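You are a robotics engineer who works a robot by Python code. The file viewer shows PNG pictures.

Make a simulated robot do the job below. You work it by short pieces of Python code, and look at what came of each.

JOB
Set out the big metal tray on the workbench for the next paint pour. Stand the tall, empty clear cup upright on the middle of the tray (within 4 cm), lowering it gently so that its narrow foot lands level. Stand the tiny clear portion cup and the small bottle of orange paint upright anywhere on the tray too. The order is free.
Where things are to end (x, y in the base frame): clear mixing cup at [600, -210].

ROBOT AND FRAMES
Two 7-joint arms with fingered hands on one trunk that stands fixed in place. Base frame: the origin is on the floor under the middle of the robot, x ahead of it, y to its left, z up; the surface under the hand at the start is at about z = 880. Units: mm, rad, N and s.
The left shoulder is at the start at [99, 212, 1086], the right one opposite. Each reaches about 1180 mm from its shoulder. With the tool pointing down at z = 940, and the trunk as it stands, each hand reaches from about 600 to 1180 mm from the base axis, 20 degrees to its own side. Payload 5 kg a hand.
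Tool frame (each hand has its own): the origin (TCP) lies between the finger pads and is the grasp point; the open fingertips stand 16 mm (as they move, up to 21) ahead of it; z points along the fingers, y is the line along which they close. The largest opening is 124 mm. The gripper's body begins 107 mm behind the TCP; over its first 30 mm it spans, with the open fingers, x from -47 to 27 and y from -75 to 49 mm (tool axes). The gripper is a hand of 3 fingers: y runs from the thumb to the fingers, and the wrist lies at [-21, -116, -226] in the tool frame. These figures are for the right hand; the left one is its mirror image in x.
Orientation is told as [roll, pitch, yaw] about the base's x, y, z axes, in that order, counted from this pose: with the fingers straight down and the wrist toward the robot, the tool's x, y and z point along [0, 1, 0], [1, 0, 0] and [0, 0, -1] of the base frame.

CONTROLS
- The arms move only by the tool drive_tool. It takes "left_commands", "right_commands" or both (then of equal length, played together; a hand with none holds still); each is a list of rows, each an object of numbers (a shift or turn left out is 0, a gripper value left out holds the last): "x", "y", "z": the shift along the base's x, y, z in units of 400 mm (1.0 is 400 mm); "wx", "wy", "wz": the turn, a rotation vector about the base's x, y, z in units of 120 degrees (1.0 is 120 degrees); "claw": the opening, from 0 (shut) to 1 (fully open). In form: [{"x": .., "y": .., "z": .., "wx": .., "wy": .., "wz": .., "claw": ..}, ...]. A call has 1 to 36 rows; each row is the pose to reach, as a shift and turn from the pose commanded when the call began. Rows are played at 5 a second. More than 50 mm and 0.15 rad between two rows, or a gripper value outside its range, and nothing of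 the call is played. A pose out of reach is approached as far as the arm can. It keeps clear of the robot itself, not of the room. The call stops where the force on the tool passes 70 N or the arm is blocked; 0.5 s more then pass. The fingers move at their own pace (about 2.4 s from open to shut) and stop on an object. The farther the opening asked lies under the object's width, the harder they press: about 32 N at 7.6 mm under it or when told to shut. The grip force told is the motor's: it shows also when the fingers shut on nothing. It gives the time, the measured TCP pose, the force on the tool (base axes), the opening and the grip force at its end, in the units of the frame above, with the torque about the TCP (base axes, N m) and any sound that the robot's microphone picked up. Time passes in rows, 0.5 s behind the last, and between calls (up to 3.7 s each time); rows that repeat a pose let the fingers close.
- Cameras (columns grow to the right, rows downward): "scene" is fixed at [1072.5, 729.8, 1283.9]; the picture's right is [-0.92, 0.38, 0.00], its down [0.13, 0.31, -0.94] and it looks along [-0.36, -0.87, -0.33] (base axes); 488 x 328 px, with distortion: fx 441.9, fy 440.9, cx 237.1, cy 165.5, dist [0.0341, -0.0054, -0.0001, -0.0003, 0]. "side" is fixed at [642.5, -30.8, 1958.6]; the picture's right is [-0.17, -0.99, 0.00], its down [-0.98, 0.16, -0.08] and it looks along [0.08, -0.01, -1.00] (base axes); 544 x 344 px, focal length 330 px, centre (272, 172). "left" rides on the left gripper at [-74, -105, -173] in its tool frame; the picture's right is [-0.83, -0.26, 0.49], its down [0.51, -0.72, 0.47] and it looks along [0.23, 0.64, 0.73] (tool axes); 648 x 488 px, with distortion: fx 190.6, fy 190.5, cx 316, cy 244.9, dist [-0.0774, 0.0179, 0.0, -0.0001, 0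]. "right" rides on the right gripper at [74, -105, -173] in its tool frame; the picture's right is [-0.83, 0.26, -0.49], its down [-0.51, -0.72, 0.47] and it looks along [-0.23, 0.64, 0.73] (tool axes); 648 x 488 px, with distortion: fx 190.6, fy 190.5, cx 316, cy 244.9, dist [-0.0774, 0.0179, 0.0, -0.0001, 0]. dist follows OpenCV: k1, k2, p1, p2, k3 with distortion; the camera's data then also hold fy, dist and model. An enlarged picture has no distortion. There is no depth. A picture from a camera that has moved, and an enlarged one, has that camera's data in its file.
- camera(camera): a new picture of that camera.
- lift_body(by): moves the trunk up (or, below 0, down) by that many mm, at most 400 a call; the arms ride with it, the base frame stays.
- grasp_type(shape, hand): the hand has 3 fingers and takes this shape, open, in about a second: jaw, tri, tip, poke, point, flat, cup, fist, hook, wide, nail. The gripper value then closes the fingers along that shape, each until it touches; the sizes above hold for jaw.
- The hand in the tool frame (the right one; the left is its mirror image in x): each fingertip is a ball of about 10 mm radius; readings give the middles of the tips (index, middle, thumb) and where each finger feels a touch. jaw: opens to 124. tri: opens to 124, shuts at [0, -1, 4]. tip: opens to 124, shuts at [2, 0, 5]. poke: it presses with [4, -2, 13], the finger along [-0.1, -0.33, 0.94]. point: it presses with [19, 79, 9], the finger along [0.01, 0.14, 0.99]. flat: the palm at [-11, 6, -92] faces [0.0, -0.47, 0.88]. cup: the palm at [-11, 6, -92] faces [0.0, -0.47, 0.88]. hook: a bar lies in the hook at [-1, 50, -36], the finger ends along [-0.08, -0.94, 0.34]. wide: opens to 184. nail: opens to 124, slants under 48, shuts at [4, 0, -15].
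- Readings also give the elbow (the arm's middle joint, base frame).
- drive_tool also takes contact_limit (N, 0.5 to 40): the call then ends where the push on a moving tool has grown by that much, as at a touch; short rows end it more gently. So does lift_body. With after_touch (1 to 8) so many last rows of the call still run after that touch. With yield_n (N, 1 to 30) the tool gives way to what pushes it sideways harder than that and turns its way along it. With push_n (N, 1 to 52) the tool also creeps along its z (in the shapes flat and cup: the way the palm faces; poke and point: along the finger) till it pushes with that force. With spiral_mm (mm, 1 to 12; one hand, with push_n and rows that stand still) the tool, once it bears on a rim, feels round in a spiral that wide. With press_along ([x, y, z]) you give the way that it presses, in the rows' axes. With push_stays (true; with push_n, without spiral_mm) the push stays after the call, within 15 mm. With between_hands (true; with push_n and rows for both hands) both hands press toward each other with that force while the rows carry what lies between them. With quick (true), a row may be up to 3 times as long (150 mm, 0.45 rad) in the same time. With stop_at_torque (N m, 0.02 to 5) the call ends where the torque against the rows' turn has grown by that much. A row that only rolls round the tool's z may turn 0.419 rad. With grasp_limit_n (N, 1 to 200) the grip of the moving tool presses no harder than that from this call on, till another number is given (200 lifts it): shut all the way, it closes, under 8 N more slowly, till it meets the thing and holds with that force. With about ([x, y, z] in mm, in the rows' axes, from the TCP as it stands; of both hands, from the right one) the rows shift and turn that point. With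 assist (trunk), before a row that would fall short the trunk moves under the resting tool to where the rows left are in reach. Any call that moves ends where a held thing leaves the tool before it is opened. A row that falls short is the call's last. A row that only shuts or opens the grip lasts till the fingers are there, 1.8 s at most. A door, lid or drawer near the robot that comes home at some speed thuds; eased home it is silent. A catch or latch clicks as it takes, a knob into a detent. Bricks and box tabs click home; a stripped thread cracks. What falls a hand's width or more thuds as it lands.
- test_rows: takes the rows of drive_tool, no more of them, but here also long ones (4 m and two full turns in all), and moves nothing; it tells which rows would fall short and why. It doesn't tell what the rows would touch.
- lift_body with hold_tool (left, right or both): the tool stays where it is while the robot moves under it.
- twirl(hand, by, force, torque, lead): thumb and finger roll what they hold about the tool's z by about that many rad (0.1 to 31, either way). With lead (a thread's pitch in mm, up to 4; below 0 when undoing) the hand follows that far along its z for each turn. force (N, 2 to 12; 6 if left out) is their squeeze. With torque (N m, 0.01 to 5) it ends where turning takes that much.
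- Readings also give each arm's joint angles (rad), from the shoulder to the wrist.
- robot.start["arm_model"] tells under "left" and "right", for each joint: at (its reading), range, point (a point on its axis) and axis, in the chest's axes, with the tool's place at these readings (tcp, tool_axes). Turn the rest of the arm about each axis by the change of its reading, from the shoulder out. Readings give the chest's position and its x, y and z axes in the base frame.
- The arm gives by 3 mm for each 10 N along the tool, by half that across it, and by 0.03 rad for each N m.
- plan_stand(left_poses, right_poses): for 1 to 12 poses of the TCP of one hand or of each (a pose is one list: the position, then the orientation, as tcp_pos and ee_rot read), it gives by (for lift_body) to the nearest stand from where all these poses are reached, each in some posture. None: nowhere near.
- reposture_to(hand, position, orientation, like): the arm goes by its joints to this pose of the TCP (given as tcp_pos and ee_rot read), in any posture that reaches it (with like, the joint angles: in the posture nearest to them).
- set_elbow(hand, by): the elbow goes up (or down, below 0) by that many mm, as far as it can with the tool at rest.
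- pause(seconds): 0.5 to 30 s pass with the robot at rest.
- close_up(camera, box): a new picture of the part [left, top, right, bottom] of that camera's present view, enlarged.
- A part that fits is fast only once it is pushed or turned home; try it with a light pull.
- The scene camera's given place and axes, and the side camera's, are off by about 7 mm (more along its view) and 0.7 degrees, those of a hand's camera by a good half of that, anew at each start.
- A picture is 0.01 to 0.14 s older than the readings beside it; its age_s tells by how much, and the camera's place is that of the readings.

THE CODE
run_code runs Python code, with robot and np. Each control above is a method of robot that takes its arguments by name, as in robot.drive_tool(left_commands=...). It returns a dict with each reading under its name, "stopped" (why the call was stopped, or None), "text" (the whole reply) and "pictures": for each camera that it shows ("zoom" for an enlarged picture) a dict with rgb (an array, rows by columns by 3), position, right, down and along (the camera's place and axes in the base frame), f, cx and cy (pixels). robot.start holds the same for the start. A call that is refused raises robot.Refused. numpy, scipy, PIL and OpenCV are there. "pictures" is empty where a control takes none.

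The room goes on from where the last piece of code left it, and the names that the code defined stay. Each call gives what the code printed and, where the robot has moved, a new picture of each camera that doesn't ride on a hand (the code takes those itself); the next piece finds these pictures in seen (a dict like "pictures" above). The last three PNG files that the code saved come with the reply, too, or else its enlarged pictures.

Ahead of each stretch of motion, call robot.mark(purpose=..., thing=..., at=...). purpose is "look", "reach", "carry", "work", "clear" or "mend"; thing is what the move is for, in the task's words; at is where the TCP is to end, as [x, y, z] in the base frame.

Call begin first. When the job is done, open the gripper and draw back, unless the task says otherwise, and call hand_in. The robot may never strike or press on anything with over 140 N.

Request:
begin()

```text
The code runs in /workdir/runs/start0.
time_s: 0.0
left_tcp_pos: [637.7, 205.1, 1098.7]
left_ee_rot: [0.002, 0.001, 0.002]
left_force: [0.5, 0.7, 0.1]
left_wrist_torque: [0.02, 0.04, 0.02]
left_opening: 123.7
left_grip_force: 0.1
left_shape: jaw
left_fingertips: [[-8.6, 71.5, 3.6], [15.8, 71.1, 4.5], [0.0, -71.8, 2.4]]
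left_joint angles: [1.972, 0.836, -0.663, 2.194, 1.199, -2.011, 1.014]
left_elbow: [433.8, 550.5, 1036.6]
right_tcp_pos: [580.2, -287.9, 1091.9]
right_ee_rot: [-0.001, -0.001, 0.001]
right_force: [0.5, -0.7, 0.7]
right_wrist_torque: [-0.01, -0.01, 0.0]
right_opening: 123.4
right_grip_force: 0.0
right_shape: jaw
right_fingertips: [[9.3, 71.9, 4.7], [-16.5, 72.7, 4.8], [0.1, -72.3, 1.9]]
right_joint angles: [0.564, 2.091, 0.459, 2.299, 1.667, -1.082, 0.997]
right_elbow: [149.2, -619.0, 1334.3]
trunk travel left (down, up): [-275.0, 288.0]
chest position: [83.6, 0.6, 1099.1]
chest axes: [[0.8074, 0.0003, -0.59], [-0.0004, 1.0, 0.0], [0.59, 0.0002, 0.8074]]
at 0 s; pictures: scene, side
```

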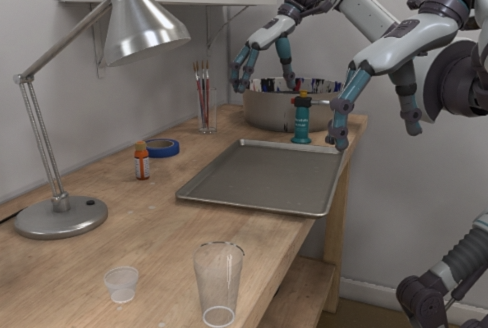

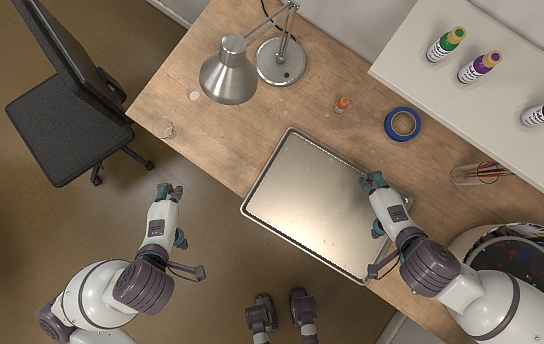

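```python
import numpy as np, cv2
from PIL import Image
print(robot.start.keys())
for k,v in robot.start['pictures'].items():
    print(k,{a:b for a,b in v.items() if a!='rgb'})
print(robot.start['arm_model'])
def save(p,name,scale=1):
    im=Image.fromarray(p['rgb'])
    if scale!=1: im=im.resize((int(im.width*scale),int(im.height*scale)),Image.LANCZOS)
    im.save(name)
save(robot.start['pictures']['scene'],'scene0.png',2.5)
save(robot.start['pictures']['side'],'side0.png',2.5)
```

```text
dict_keys(['stopped', 'text', 'time_s', 'left_tcp_pos', 'left_ee_rot', 'left_force', 'left_wrist_torque', 'left_opening', 'left_grip_force', 'left_shape', 'left_fingertips', 'left_joint angles', 'left_elbow', 'right_tcp_pos', 'right_ee_rot', 'right_force', 'right_wrist_torque', 'right_opening', 'right_grip_force', 'right_shape', 'right_fingertips', 'right_joint angles', 'right_elbow', 'trunk travel left (down, up)', 'chest position', 'chest axes', 'pictures', 'arm_model'])
scene {'position': array([1072.5,  729.8, 1283.9]), 'right': array([-0.9239,  0.3827,  0.    ]), 'down': array([ 0.127 ,  0.3066, -0.9433]), 'along': array([-0.361 , -0.8715, -0.3318]), 'f': 441.9, 'cx': 237.1, 'cy': 165.5, 'fy': 440.9, 'dist': array([ 0.0341, -0.0054, -0.0001, -0.0003,  0.    ]), 'model': 'radial', 'age_s': 0.094}
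right {'position': array([ 476.4, -216.2, 1264.4]), 'right': array([ 0.2615, -0.8303,  0.4923]), 'down': array([-0.7207, -0.5071, -0.4727]), 'along': array([ 0.6421, -0.2312, -0.731 ]), 'f': 190.6, 'cx': 316.0, 'cy': 244.9, 'fy': 190.5, 'dist': array([-0.0774,  0.0179,  0.    , -0.0001,  0.    ]), 'model': 'radial', 'age_s': 0.027}
left {'position': array([ 531.1,  131.7, 1271.3]), 'right': array([-0.2615, -0.8299, -0.4929]), 'down': array([-0.7215,  0.5072, -0.4713]), 'along': array([ 0.6412,  0.2324, -0.7314]), 'f': 190.6, 'cx': 316.0, 'cy': 244.9, 'fy': 190.5, 'dist': array([-0.0774,  0.0179,  0.    , -0.0001,  0.    ]), 'model': 'radial', 'age_s': 0.033}
side {'position': array([ 642.5,  -30.8, 1958.6]), 'right': array([-0.1651, -0.9863,  0.    ]), 'down': array([-0.9831,  0.1646, -0.0797]), 'along': array([ 0.0786, -0.0132, -0.9968]), 'f': 329.7, 'cx': 272.0, 'cy': 172.0, 'age_s': 0.05}
{'left': {'at': [1.9717, 0.83689, -0.66305, 2.1944, 1.19974, -2.0101, 1.01404], 'range': [[-1.15192, 2.96706], [-0.40143, 2.56563], [-2.56563, 2.56563], [0.03491, 2.51327], [-2.86234, 2.86234], [-2.00713, 2.00713], [-3.00197, 3.00197]], 'point': [[20.0, 127.9, 0.0], [20.0, 211.7, 0.0], [108.5, 318.3, 37.5], [319.1, 552.1, 157.5], [301.6, 456.6, 266.2], [221.0, 225.9, 440.8], [273.7, 225.9, 424.8]], 'axis': [[0.0, -1.0, 0.0], [-0.3903, 0.0, 0.9207], [-0.6167, -0.7425, -0.2614], [0.779, -0.5279, -0.3384], [0.2682, 0.7683, -0.5812], [-0.2457, -0.5288, -0.8124], [-0.9571, -0.0003, 0.2897]], 'slides': [False, False, False, False, False, False, False], 'tcp': [447.6, 204.6, 327.0], 'tool_axes': [[-0.0004, 1.0, -0.0003], [0.8074, 0.0005, 0.5901], [0.5901, 0.0, -0.8074]]}, 'right': {'at': [0.56357, 2.09003, 0.45937, 2.29808, 1.66609, -1.08123, 0.99746], 'range': [[-1.15192, 2.96706], [-0.40143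, 2.56563], [-2.56563, 2.56563], [0.03491, 2.51327], [-2.86234, 2.86234], [-2.00713, 2.00713], [-3.00197, 3.00197]], 'point': [[20.0, -128.0, 0.0], [20.0, -211.7, 0.0], [-18.1, -336.3, 60.2], [-87.0, -619.2, 229.6], [2.2, -532.4, 305.5], [179.0, -309.7, 402.1], [231.6, -309.7, 386.2]], 'axis': [[0.0, -1.0, 0.0], [-0.8453, 0.0, -0.5342], [-0.2651, -0.8682, 0.4195], [-0.7905, 0.4448, 0.4209], [0.5886, 0.7416, 0.3218], [0.2434, -0.5422, 0.8042], [0.9571, 0.0, -0.2896]], 'slides': [False, False, False, False, False, False, False], 'tcp': [405.5, -288.4, 288.4], 'tool_axes': [[-0.0001, 1.0, -0.0003], [0.8073, 0.0003, 0.5901], [0.5901, -0.0001, -0.8073]]}}
at 0 s; pictures: scene0.png, side0.png
```

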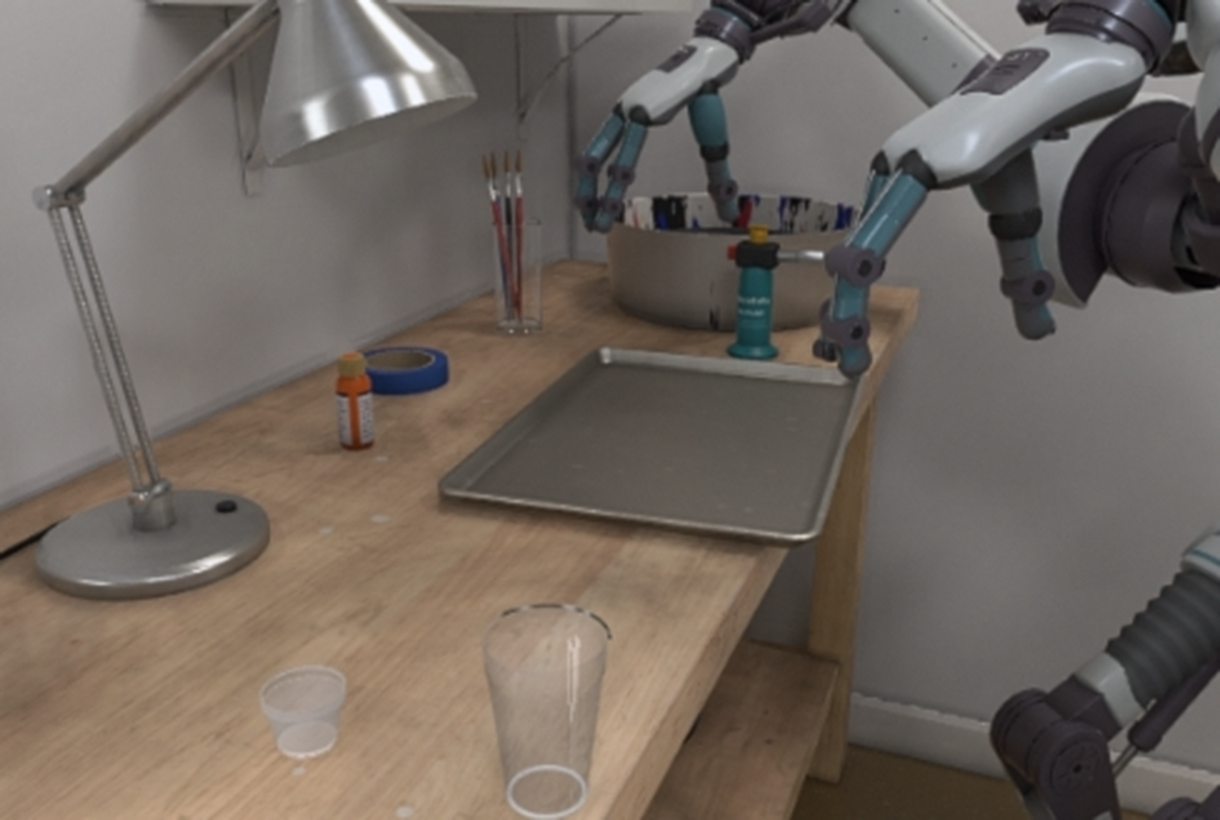

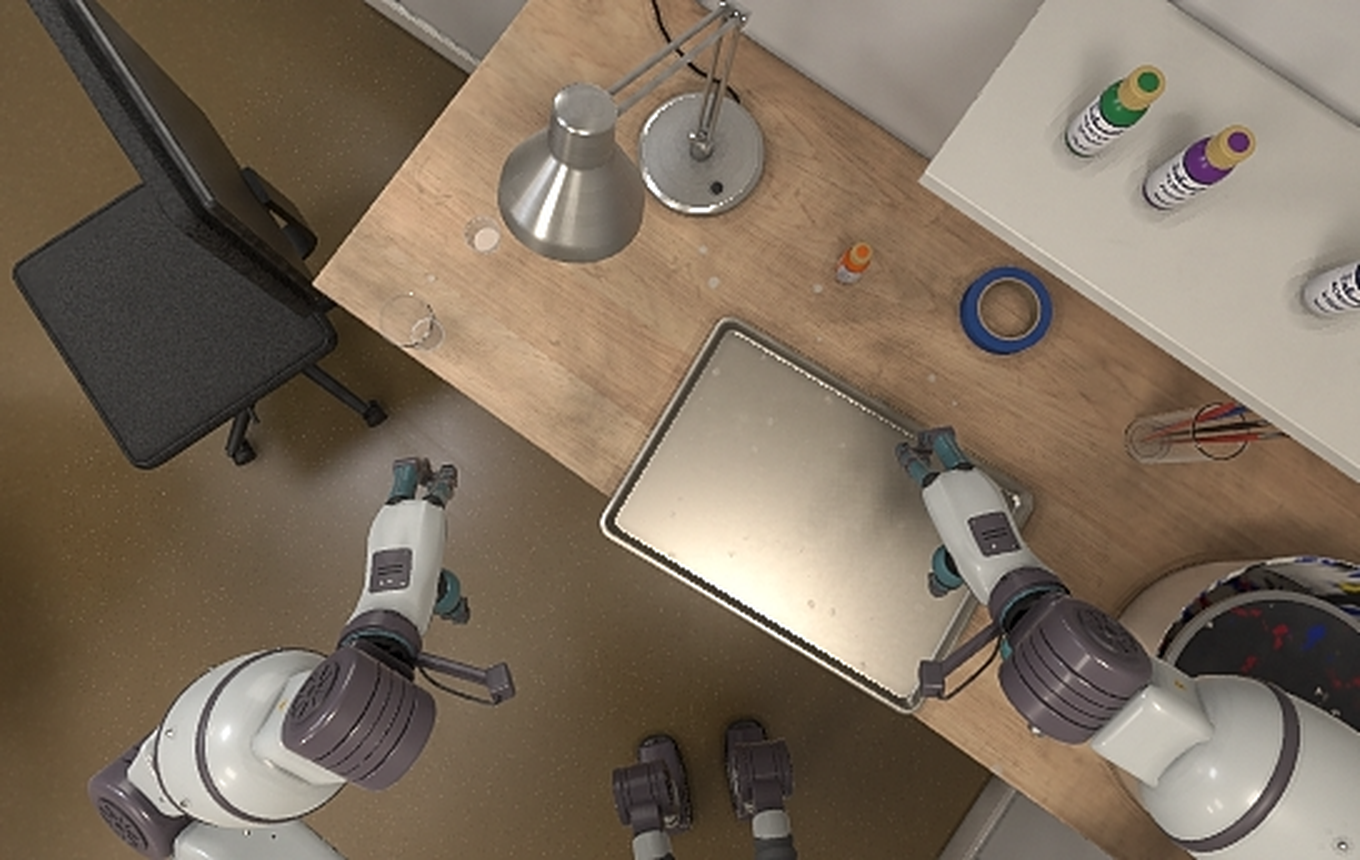

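```python
P={}
P['L0']=robot.camera(camera='left')['pictures']['left']
P['R0']=robot.camera(camera='right')['pictures']['right']
save(P['L0'],'L0.png',2); save(P['R0'],'R0.png',2)
r=robot.close_up(camera='scene',box=[90,225,270,328])
print(r['text'])
P['sc_cups']=r['pictures']['zoom']; save(P['sc_cups'],'sc_cups.png')
print({a:b for a,b in P['sc_cups'].items() if a!='rgb'},P['sc_cups']['rgb'].shape)
```

```text
2.72 times; it has an f, cx and cy of its own
{'position': array([1072.5,  729.8, 1283.9]), 'right': array([-0.9239,  0.3827,  0.    ]), 'down': array([ 0.127 ,  0.3066, -0.9433]), 'along': array([-0.361 , -0.8715, -0.3318]), 'f': 1202.6, 'cx': 398.4, 'cy': -127.8, 'age_s': 0.094} (327, 488, 3)
at 0 s; pictures: L0.png, R0.png, sc_cups.png
```

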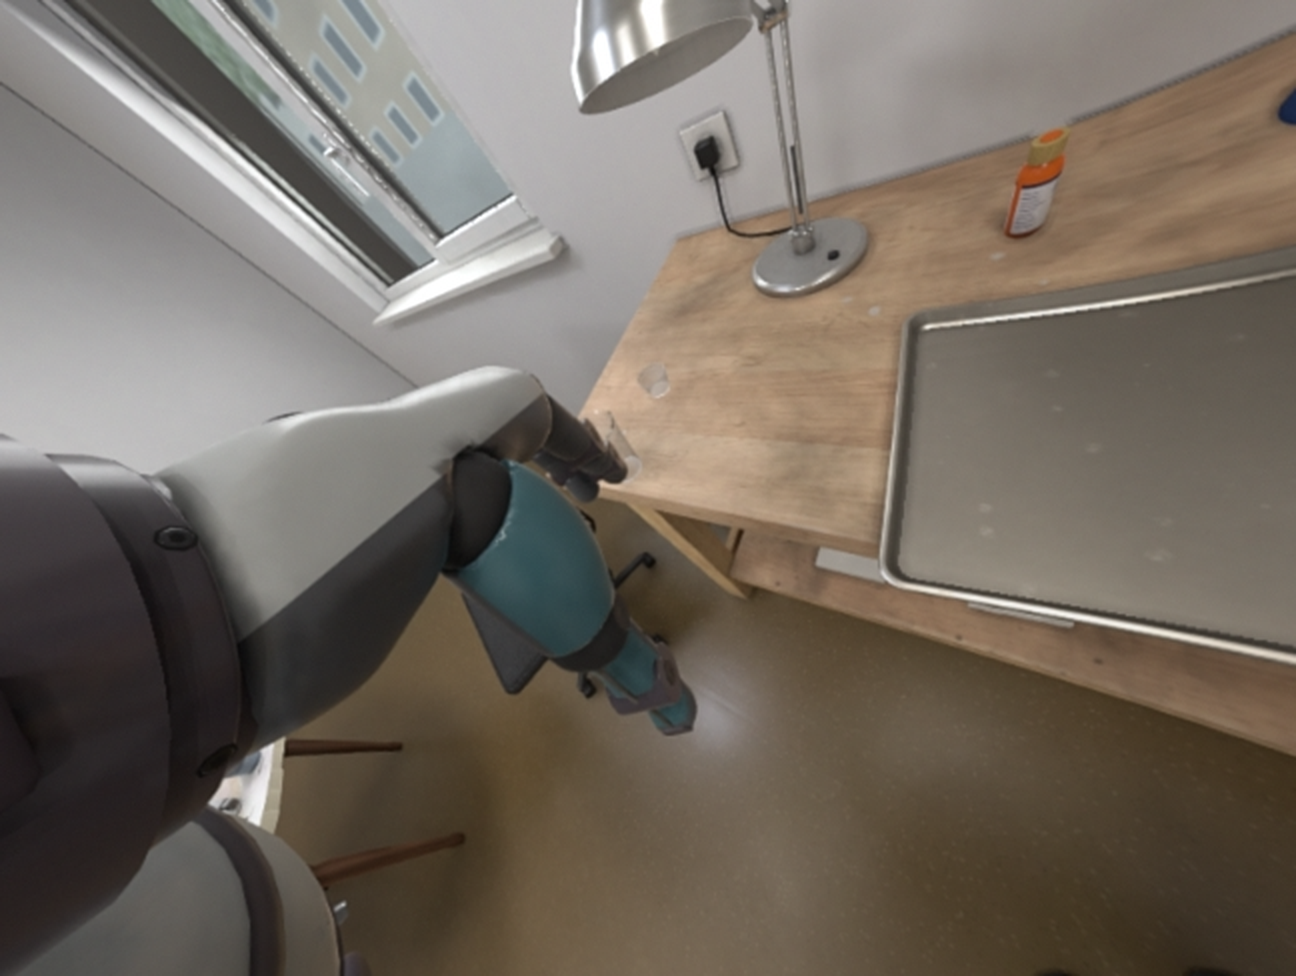

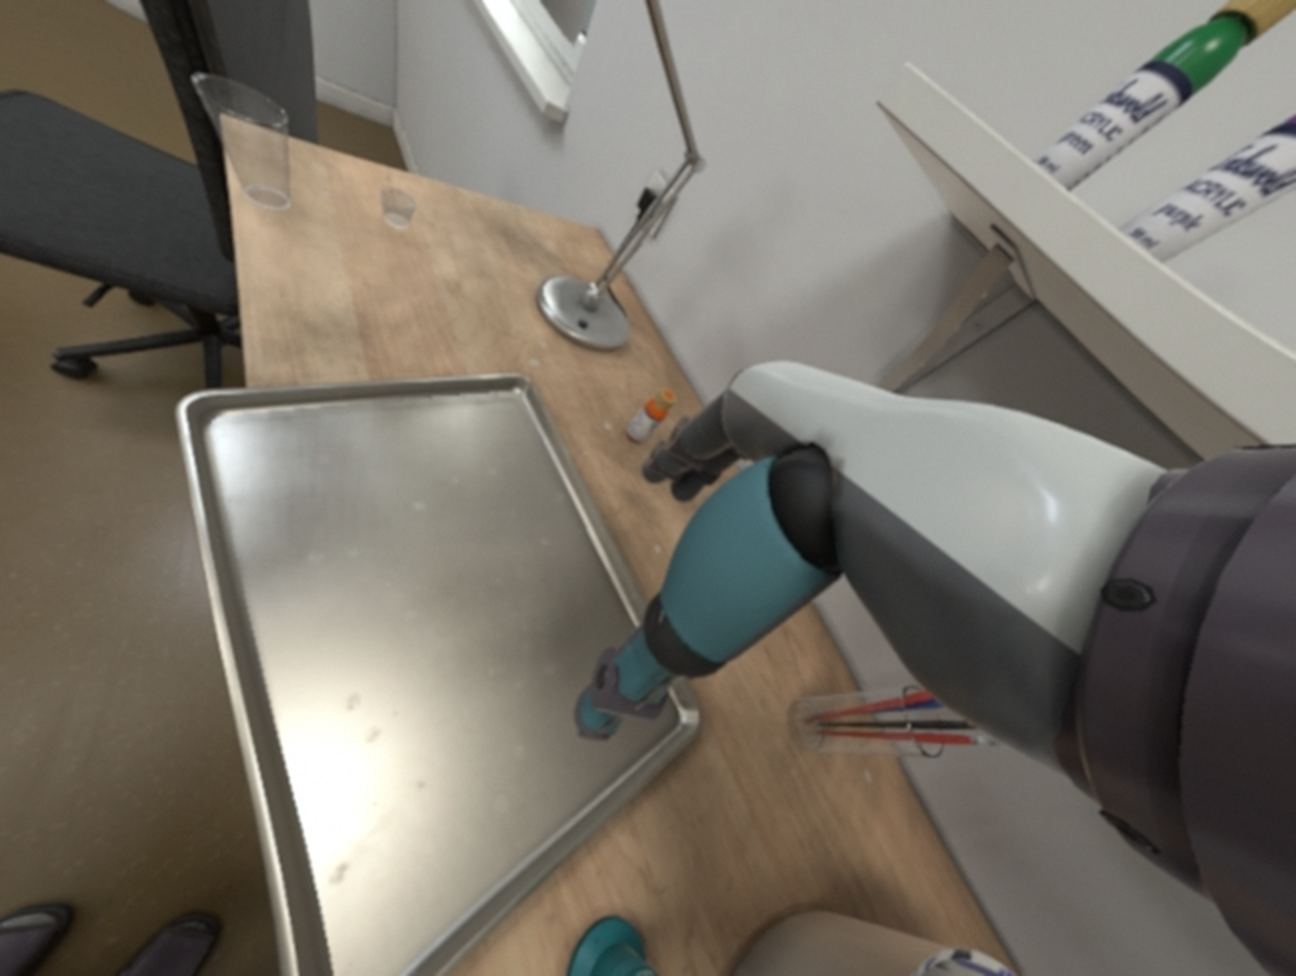

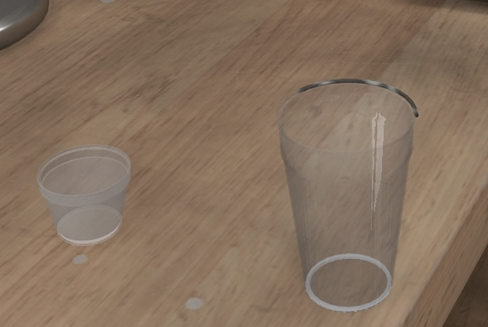

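```python
def cu(cam,box,name,scale=2):
    r=robot.close_up(camera=cam,box=box)
    p=r['pictures']['zoom']; P[name]=p; save(p,name+'.png',scale)
    print(name,p['rgb'].shape,p['f'],p['cx'],p['cy'])
    return p
cu('side',[130,75,230,145],'sd_cups')
cu('right',[80,25,230,135],'r_cups')
cu('left',[270,160,370,255],'l_cups')
```

```text
sd_cups (344, 544, 3) 1620.1 724.1 476.7
r_cups (488, 648, 3) 735.7 993.2 927.2
l_cups (488, 648, 3) 959.2 303.0 436.3
at 0 s; pictures: sd_cups.png, r_cups.png, l_cups.png
```

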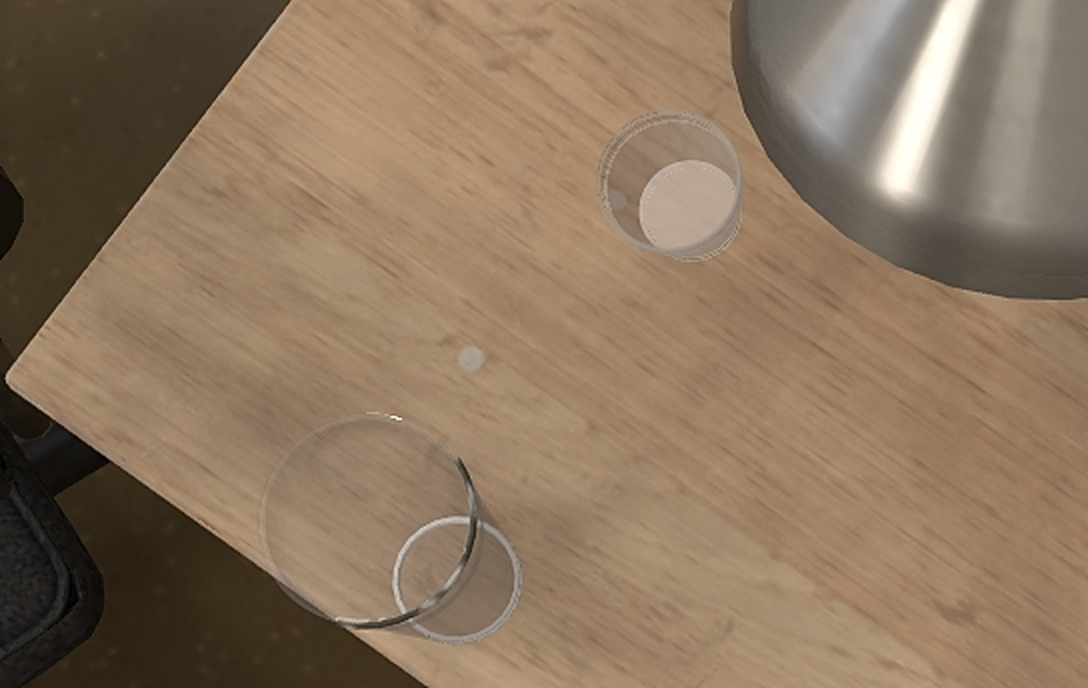

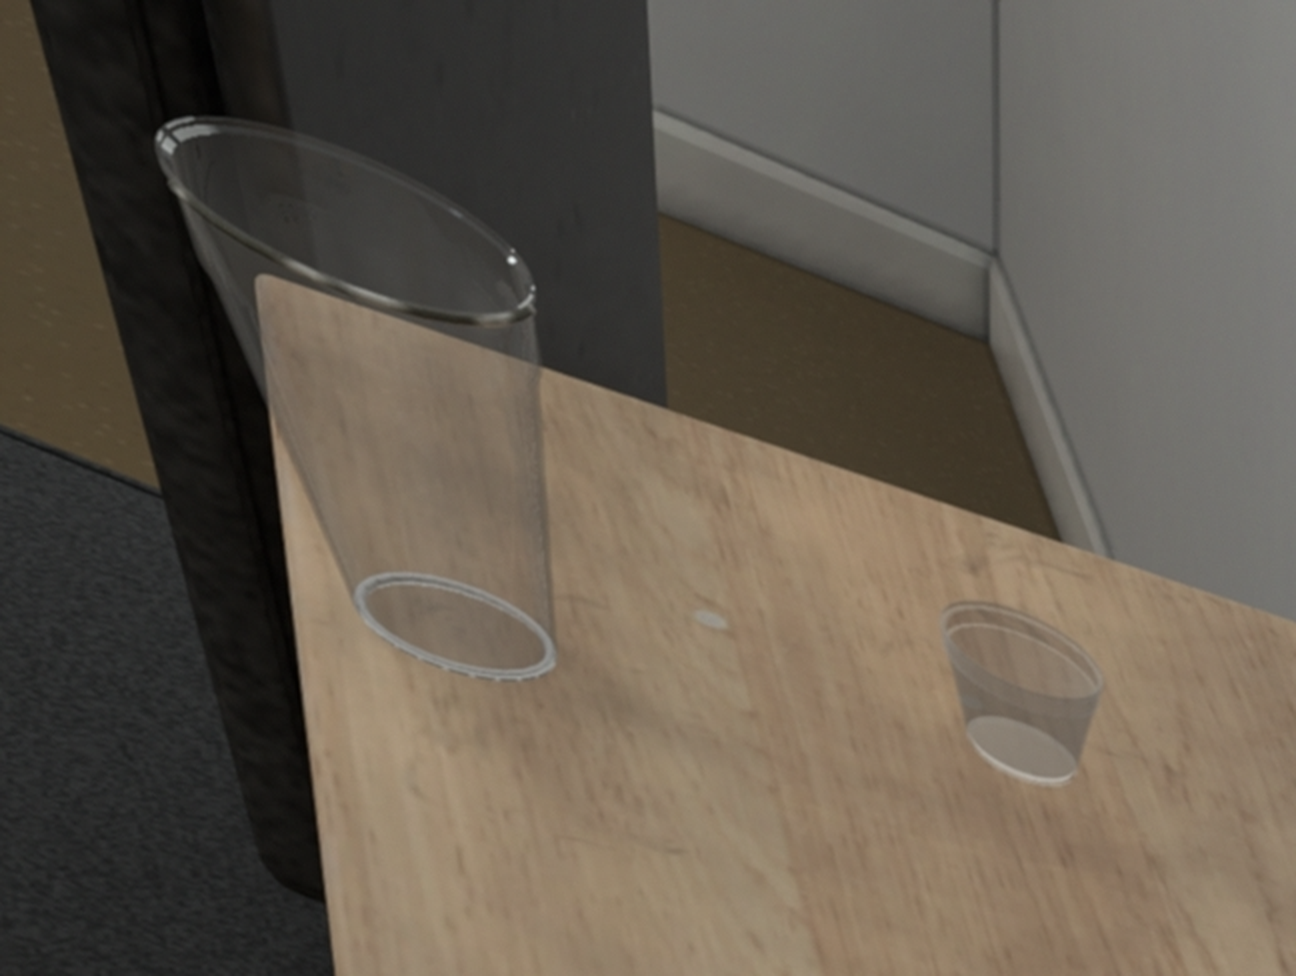

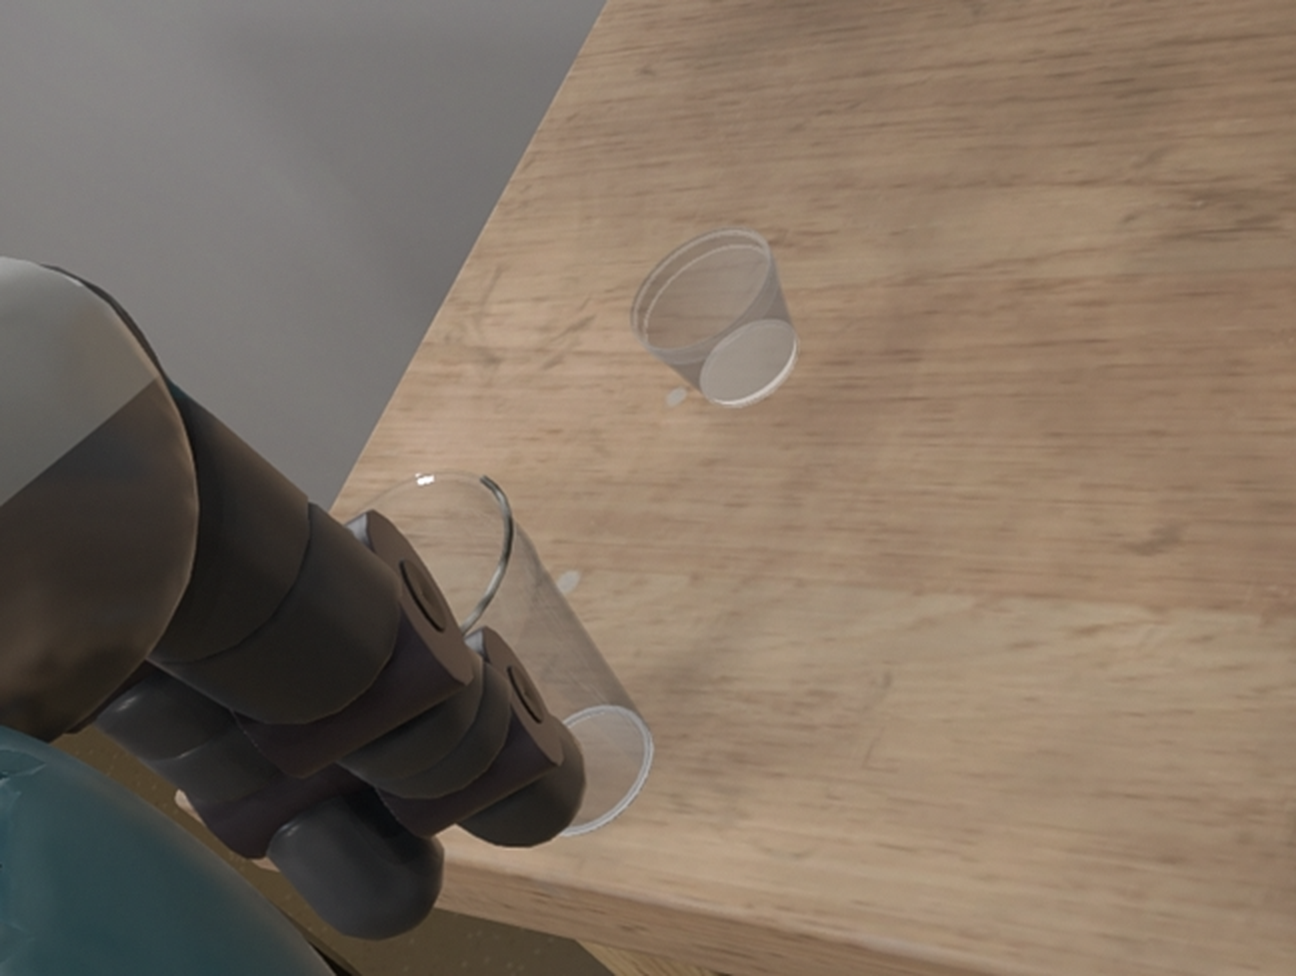

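```python
save(P['sc_cups'],'sc_cups.png',2)
cu('scene',[110,125,200,190],'sc_bot')
cu('side',[300,80,390,140],'sd_bot')
```

```text
sc_bot (327, 488, 3) 2222.7 655.7 204.1
sd_bot (344, 544, 3) 1890.1 -146.5 527.5
at 0 s; pictures: sc_cups.png, sc_bot.png, sd_bot.png
```

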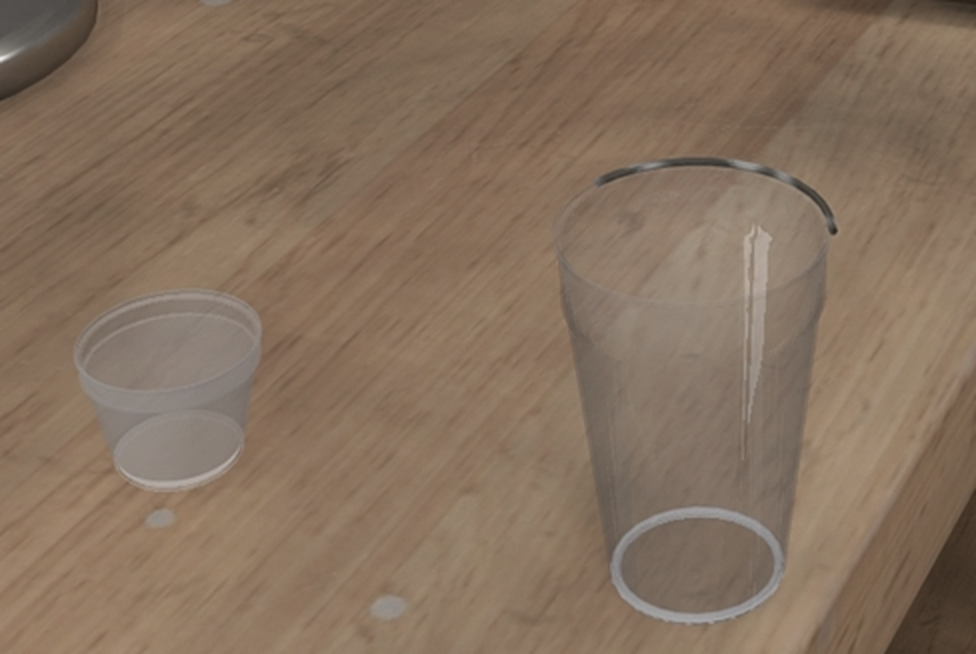

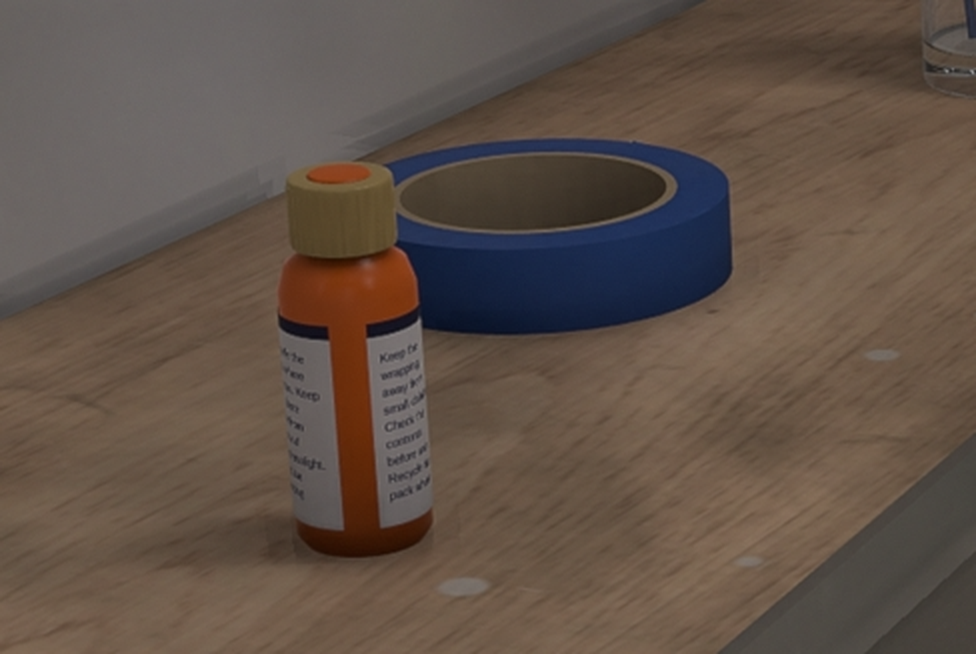

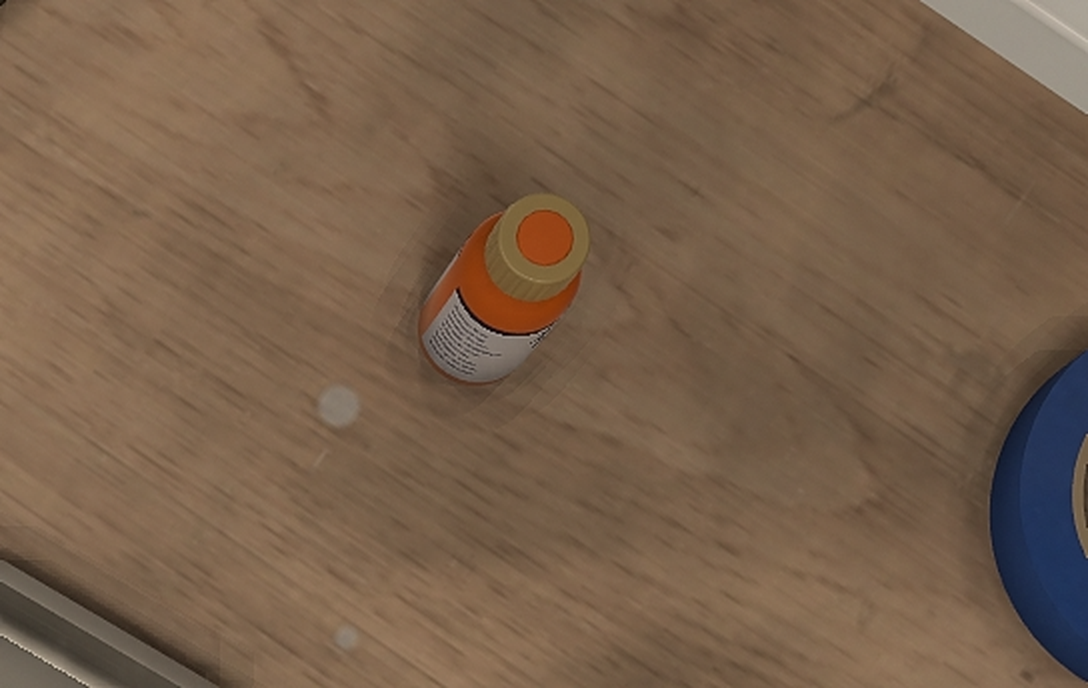

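```python
cu('left',[430,50,560,170],'l_bot')
cu('right',[245,160,355,240],'r_bot')
```

```text
l_bot (488, 648, 3) 688.7 -371.4 768.9
r_bot (488, 648, 3) 1097.6 419.1 508.6
at 0 s; pictures: l_bot.png, r_bot.png
```

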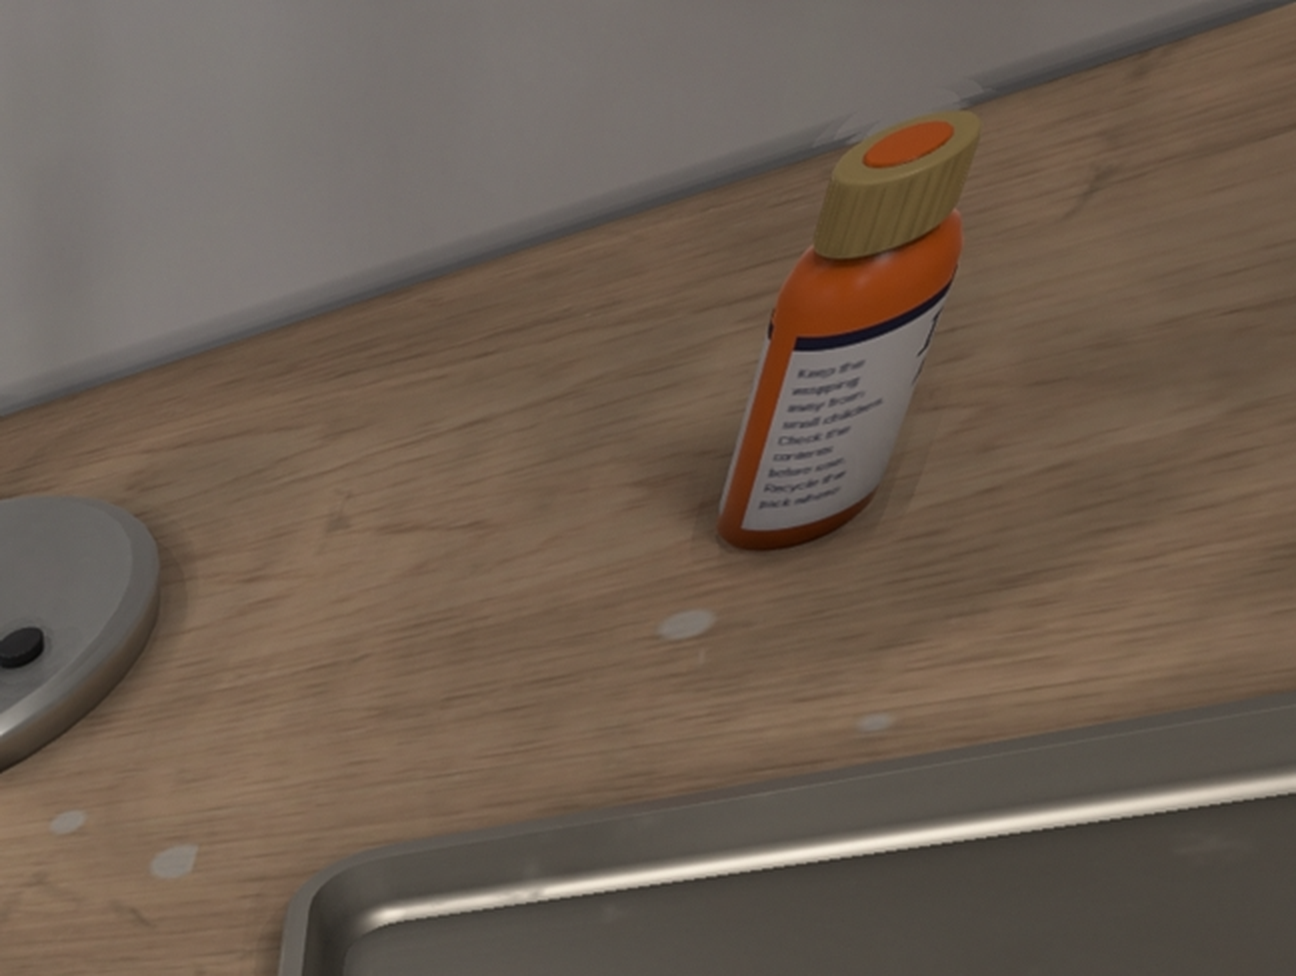

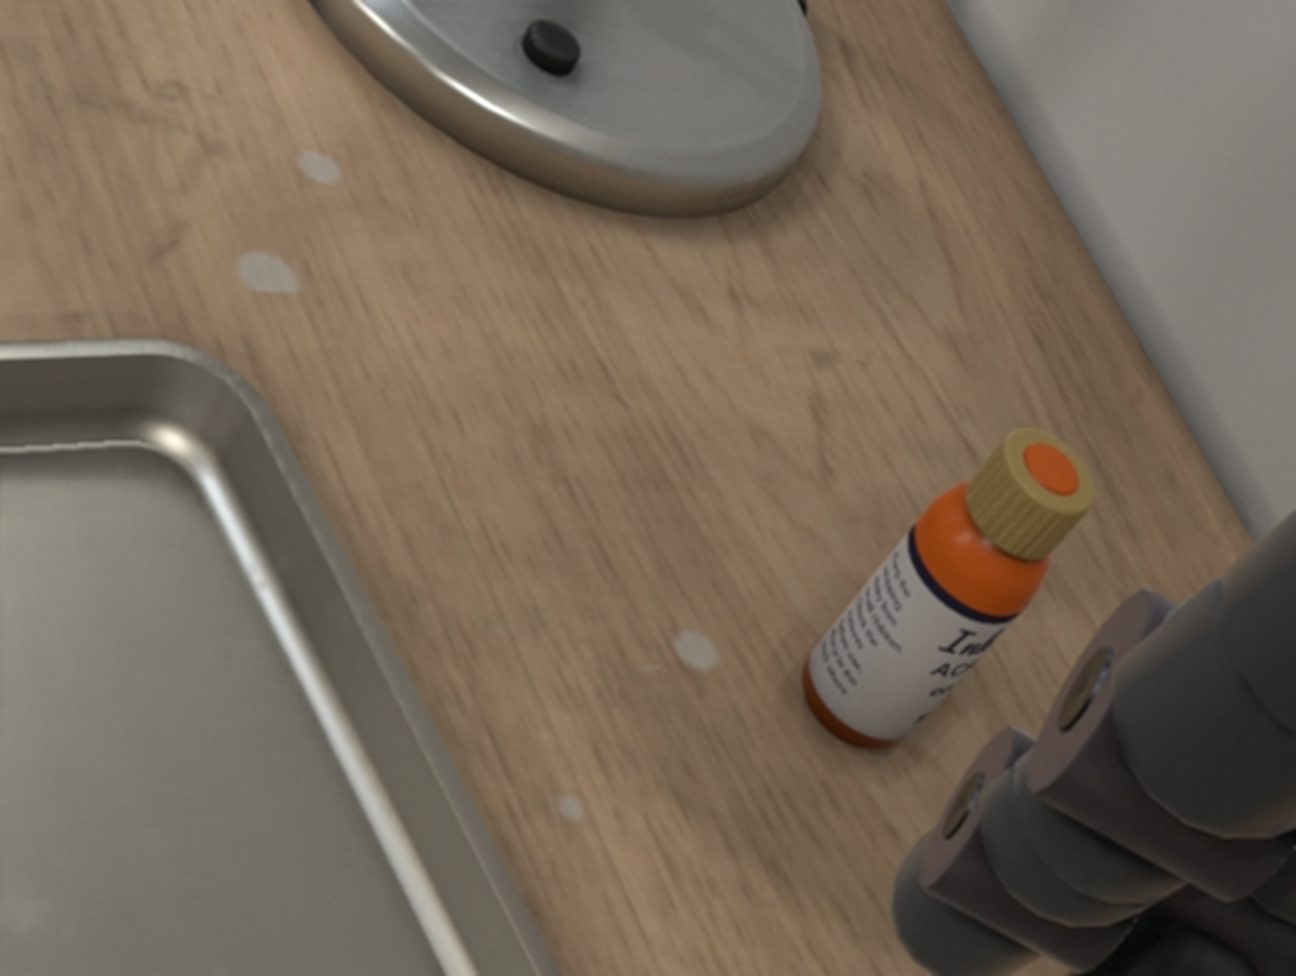

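```python
from scipy.optimize import least_squares
from scipy.spatial.transform import Rotation as Rot
def axes(p): return np.array([p['right'],p['down'],p['along']],float)
def camkey(n):
    return {'sd':'side','sc':'scene','l':'L0','r':'R0'}[n.split('_')[0]]
obs={
'A':{'sd_cups':(471,358),'r_cups':(710,619),'l_cups':(568,581),'sc_cups':(388,607)},
'B':{'sd_cups':(616,201),'l_cups':(676,397),'sc_cups':(160,518)},
'C':{'sc_bot':(464,587),'sd_bot':(338,406),'l_bot':(686,624),'r_bot':(696,650)},
'D':{'sc_bot':(749,561),'sd_bot':(346,637),'l_bot':(875,721),'r_bot':(570,807)},
'F':{'l_bot':(174,861),'r_bot':(268,273)},
'G':{'l_bot':(67,822),'r_bot':(319,167)},
'btop':{'sc_bot':(338,173),'sd_bot':(545,237),'l_bot':(908,144),'r_bot':(1051,467)},
'tfoot':{'sd_cups':(458,580),'r_cups':(455,627),'sc_cups':(697,565)},
'trim':{'sd_cups':(368,521),'r_cups':(348,220),'sc_cups':(694,232)},
'sfoot':{'sd_cups':(690,209),'r_cups':(1021,750),'l_cups':(748,363),'sc_cups':(179,450)},
'srim':{'sd_cups':(669,184),'r_cups':(1022,652),'l_cups':(702,291),'sc_cups':(168,342)},
}
def ray(p,uv,scale=2):
    u=(uv[0]+0.5)/scale-0.5; v=(uv[1]+0.5)/scale-0.5
    x=np.array([[(u-p['cx'])/p['f'],(v-p['cy'])/p.get('fy',p['f'])]])
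    if 'dist' in p and p['dist'] is not None:
        x=cv2.undistortPointsIter(x.reshape(1,1,2),np.eye(3),np.array(p['dist'],float),None,None,(3,100,1e-9)).reshape(1,2)
    d=axes(p).T@np.array([x[0,0],x[0,1],1.]); return np.array(p['position'],float),d/np.linalg.norm(d)
def tri(rs):
    A=np.zeros((3,3));b=np.zeros(3)
    for o,d in rs:
        M=np.eye(3)-np.outer(d,d);A+=M;b+=M@o
    X=np.linalg.solve(A,b)
    return X,[round(float(np.linalg.norm(np.cross(X-o,d))),1) for o,d in rs]
X0={}
for k,o in obs.items():
    X,e=tri([ray(P[n],uv) for n,uv in o.items()]);X0[k]=X;print(k,X.round(1),e)
cams=['side','scene','L0','R0']
def bundle(obs,X0,cams,camkey,flat):
    keys=list(obs)
    def res(x):
        out=[]
        C={c:x[6*i:6*i+6] for i,c in enumerate(cams)}
        off=6*len(cams)
        for c in cams:
            s=1 if c in('side','scene') else 0.55
            out+=list(C[c][:3]/(5*s))+list(C[c][3:]/(0.008*s))
        for j,k in enumerate(keys):
            X=x[off+3*j:off+3*j+3]
            for n,uv in obs[k].items():
                o,d=ray(P[n],uv); c=C[camkey(n)]
                o=o+c[:3]; d=Rot.from_rotvec(c[3:]).apply(d)
                out+=list(np.cross(X-o,d)/0.6)
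            if k in flat: out.append((X[2]-x[-1])/0.2)
        return np.array(out)
    x0=np.concatenate([np.zeros(6*len(cams))]+[X0[k] for k in keys]+[[880.]])
    s=least_squares(res,x0,x_scale='jac')
    cov=np.linalg.inv(s.jac.T@s.jac); sd=np.sqrt(np.diag(cov))
    off=6*len(cams)
    for i,c in enumerate(cams): print(c,s.x[6*i:6*i+3].round(1),np.degrees(s.x[6*i+3:6*i+6]).round(2))
    Xs={}
    for j,k in enumerate(keys): Xs[k]=s.x[off+3*j:off+3*j+3];print(k,Xs[k].round(1),sd[off+3*j:off+3*j+3].round(1))
    print('z',s.x[-1],sd[-1],'cost',s.cost)
    return Xs,{c:s.x[6*i:6*i+6] for i,c in enumerate(cams)},s.x[-1]
Xs,CC,zb=bundle(obs,X0,cams,camkey,'ABCDFG')
```

```text
A [980.  239.1 887.1] [7.1, 2.8, 5.7, 1.5]
B [1024.9  184.2  887.6] [6.1, 6.0, 0.6]
C [ 880.9 -261.4  891. ] [0.6, 6.9, 2.9, 5.3]
D [ 814.  -251.4  891.4] [0.3, 6.6, 2.4, 5.4]
F [ 913.1 -132.1  889.3] [1.8, 1.8]
G [ 958.5 -124.9  889.4] [1.9, 1.9]
btop [ 895.5 -303.2  983.5] [1.4, 6.1, 3.0, 4.5]
tfoot [905.8 257.1 888.5] [3.8, 4.7, 2.0]
trim [904.9 256.7 983.8] [2.8, 3.8, 1.8]
sfoot [1017.3  158.5  889.3] [7.2, 2.7, 5.3, 0.8]
srim [1016.2  158.   922.5] [7.3, 2.9, 5.3, 0.2]
side [-0.5 -1.1  4.2] [-0.46 -0.13  0.08]
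scene [ 0.7 -5.8 -3. ] [ 0.13 -0.1   0.2 ]
L0 [-0.   1.9  1.3] [ 0.06 -0.09  0.17]
R0 [-0.1  0.2 -1.7] [ 0.11  0.07 -0.09]
A [982.6 238.  885.6] [2.8 2.4 3. ]
B [1028.8  182.3  885.6] [3.  2.4 3.1]
C [ 886.3 -266.6  885.6] [2.8 2.8 3.1]
D [ 818.9 -256.7  885.6] [2.6 2.7 3.1]
F [ 917.4 -131.4  885.6] [2.8 2.4 3.1]
G [ 963.4 -124.1  885.5] [3.  2.4 3.1]
btop [ 901.4 -308.8  978.7] [2.8 2.8 2.8]
tfoot [907.7 253.  886.3] [2.7 2.4 3. ]
trim [906.7 252.8 981.4] [2.6 2.4 2.7]
sfoot [1020.5  157.4  887.3] [2.9 2.3 3.1]
srim [1019.5  157.   920.5] [2.9 2.3 3. ]
z 885.5638882179405 3.05111232962508 cost 7.021675291617122
at 0 s; pictures: none, as the robot has not moved
```

```python
P['sd_0']=robot.start['pictures']['side'];P['sc_0']=robot.start['pictures']['scene'];P['l_0']=P['L0'];P['r_0']=P['R0']
def cray(n,uv,scale=2):
    o,d=ray(P[n],uv,scale); c=CC[camkey(n)]
    return o+c[:3],Rot.from_rotvec(c[3:]).apply(d)
def onz(n,uv,z,scale=2):
    o,d=cray(n,uv,scale); return o+d*(z-o[2])/d[2]
def proj(p,X,c=None):
    X=np.atleast_2d(X).astype(float)
    o=np.array(p['position'],float);A=axes(p)
    if c is not None:
        o=o+c[:3];A=Rot.from_rotvec(c[3:]).apply(A)
    q=(X-o)@A.T; x=q[:,0]/q[:,2];y=q[:,1]/q[:,2]
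    if p.get('dist') is not None:
        k=p['dist'];r2=x*x+y*y;s=1+k[0]*r2+k[1]*r2*r2;x=x*s;y=y*s
    return np.c_[p['f']*x+p['cx'],p.get('fy',p['f'])*y+p['cy']]
print('tray corner',tri([cray('sd_0',(727,320),2.5),cray('sc_0',(441,487),2.5),cray('l_0',(910,316)),cray('r_0',(524,377))]))
print('tray corner',tri([cray('sd_0',(603,525),2.5),cray('sc_0',(812,538),2.5),cray('l_0',(884,576)),cray('r_0',(182,400))]))
for uv in [(727,318),(600,525),(908,713),(1035,500)]: print('tray',onz('sd_0',uv,905,2.5).round())
print('shelf corner top',tri([cray('sd_0',(920,180),2.5),cray('r_0',(908,62))]))
print('shelf corner bot',tri([cray('sd_0',(920,186),2.5),cray('r_0',(878,102))]))
for uv in [(315,283),(600,495),(1190,855),(530,0),(745,35),(925,160)]: print('bench',onz('sd_0',uv,885,2.5).round())
print('lamp base',onz('sd_0',(701,153),905,2.5).round(),'tape',onz('sd_0',(1008,309),910,2.5).round(),'jar',onz('sd_0',(1148,440),887,2.5).round())
print('torch',onz('sc_0',(752,352),885,2.5).round())
cu('scene',[85,0,205,80],'sc_lamp')
cu('left',[265,0,405,100],'l_lamp')
cu('side',[180,0,320,110],'sd_lamp')
```

```text
tray corner (array([ 861.82887601, -137.10766469,  903.36655632]), [0.9, 0.4, 0.7, 0.5])
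tray corner (array([622.30069675,  65.66745836, 901.47780127]), [3.4, 2.6, 2.1, 2.6])
tray [ 863. -138.  905.]
tray [626.  67. 905.]
tray [ 331. -278.  905.]
tray [ 566. -488.  905.]
shelf corner top (array([ 864.15270563, -273.37639581, 1314.52905522]), [2.5, 2.5])
shelf corner bot (array([ 865.93612665, -276.86914535, 1295.18797407]), [0.0, 0.0])
bench [1003.  392.  885.]
bench [664.  63. 885.]
bench [  94. -602.  885.]
bench [1347.   52.  885.]
bench [1251. -230.  885.]
bench [1038. -441.  885.]
lamp base [1088. -141.  905.] tape [ 815. -501.  910.] jar [ 617. -659.  887.]
torch [ 373. -452.  885.]
sc_lamp (327, 488, 3) 1806.3 618.2 675.1
l_lamp (488, 648, 3) 801.1 236.4 1124.0
sd_lamp (344, 544, 3) 1031.0 340.8 537.9
at 0 s; pictures: sc_lamp.png, l_lamp.png, sd_lamp.png
```

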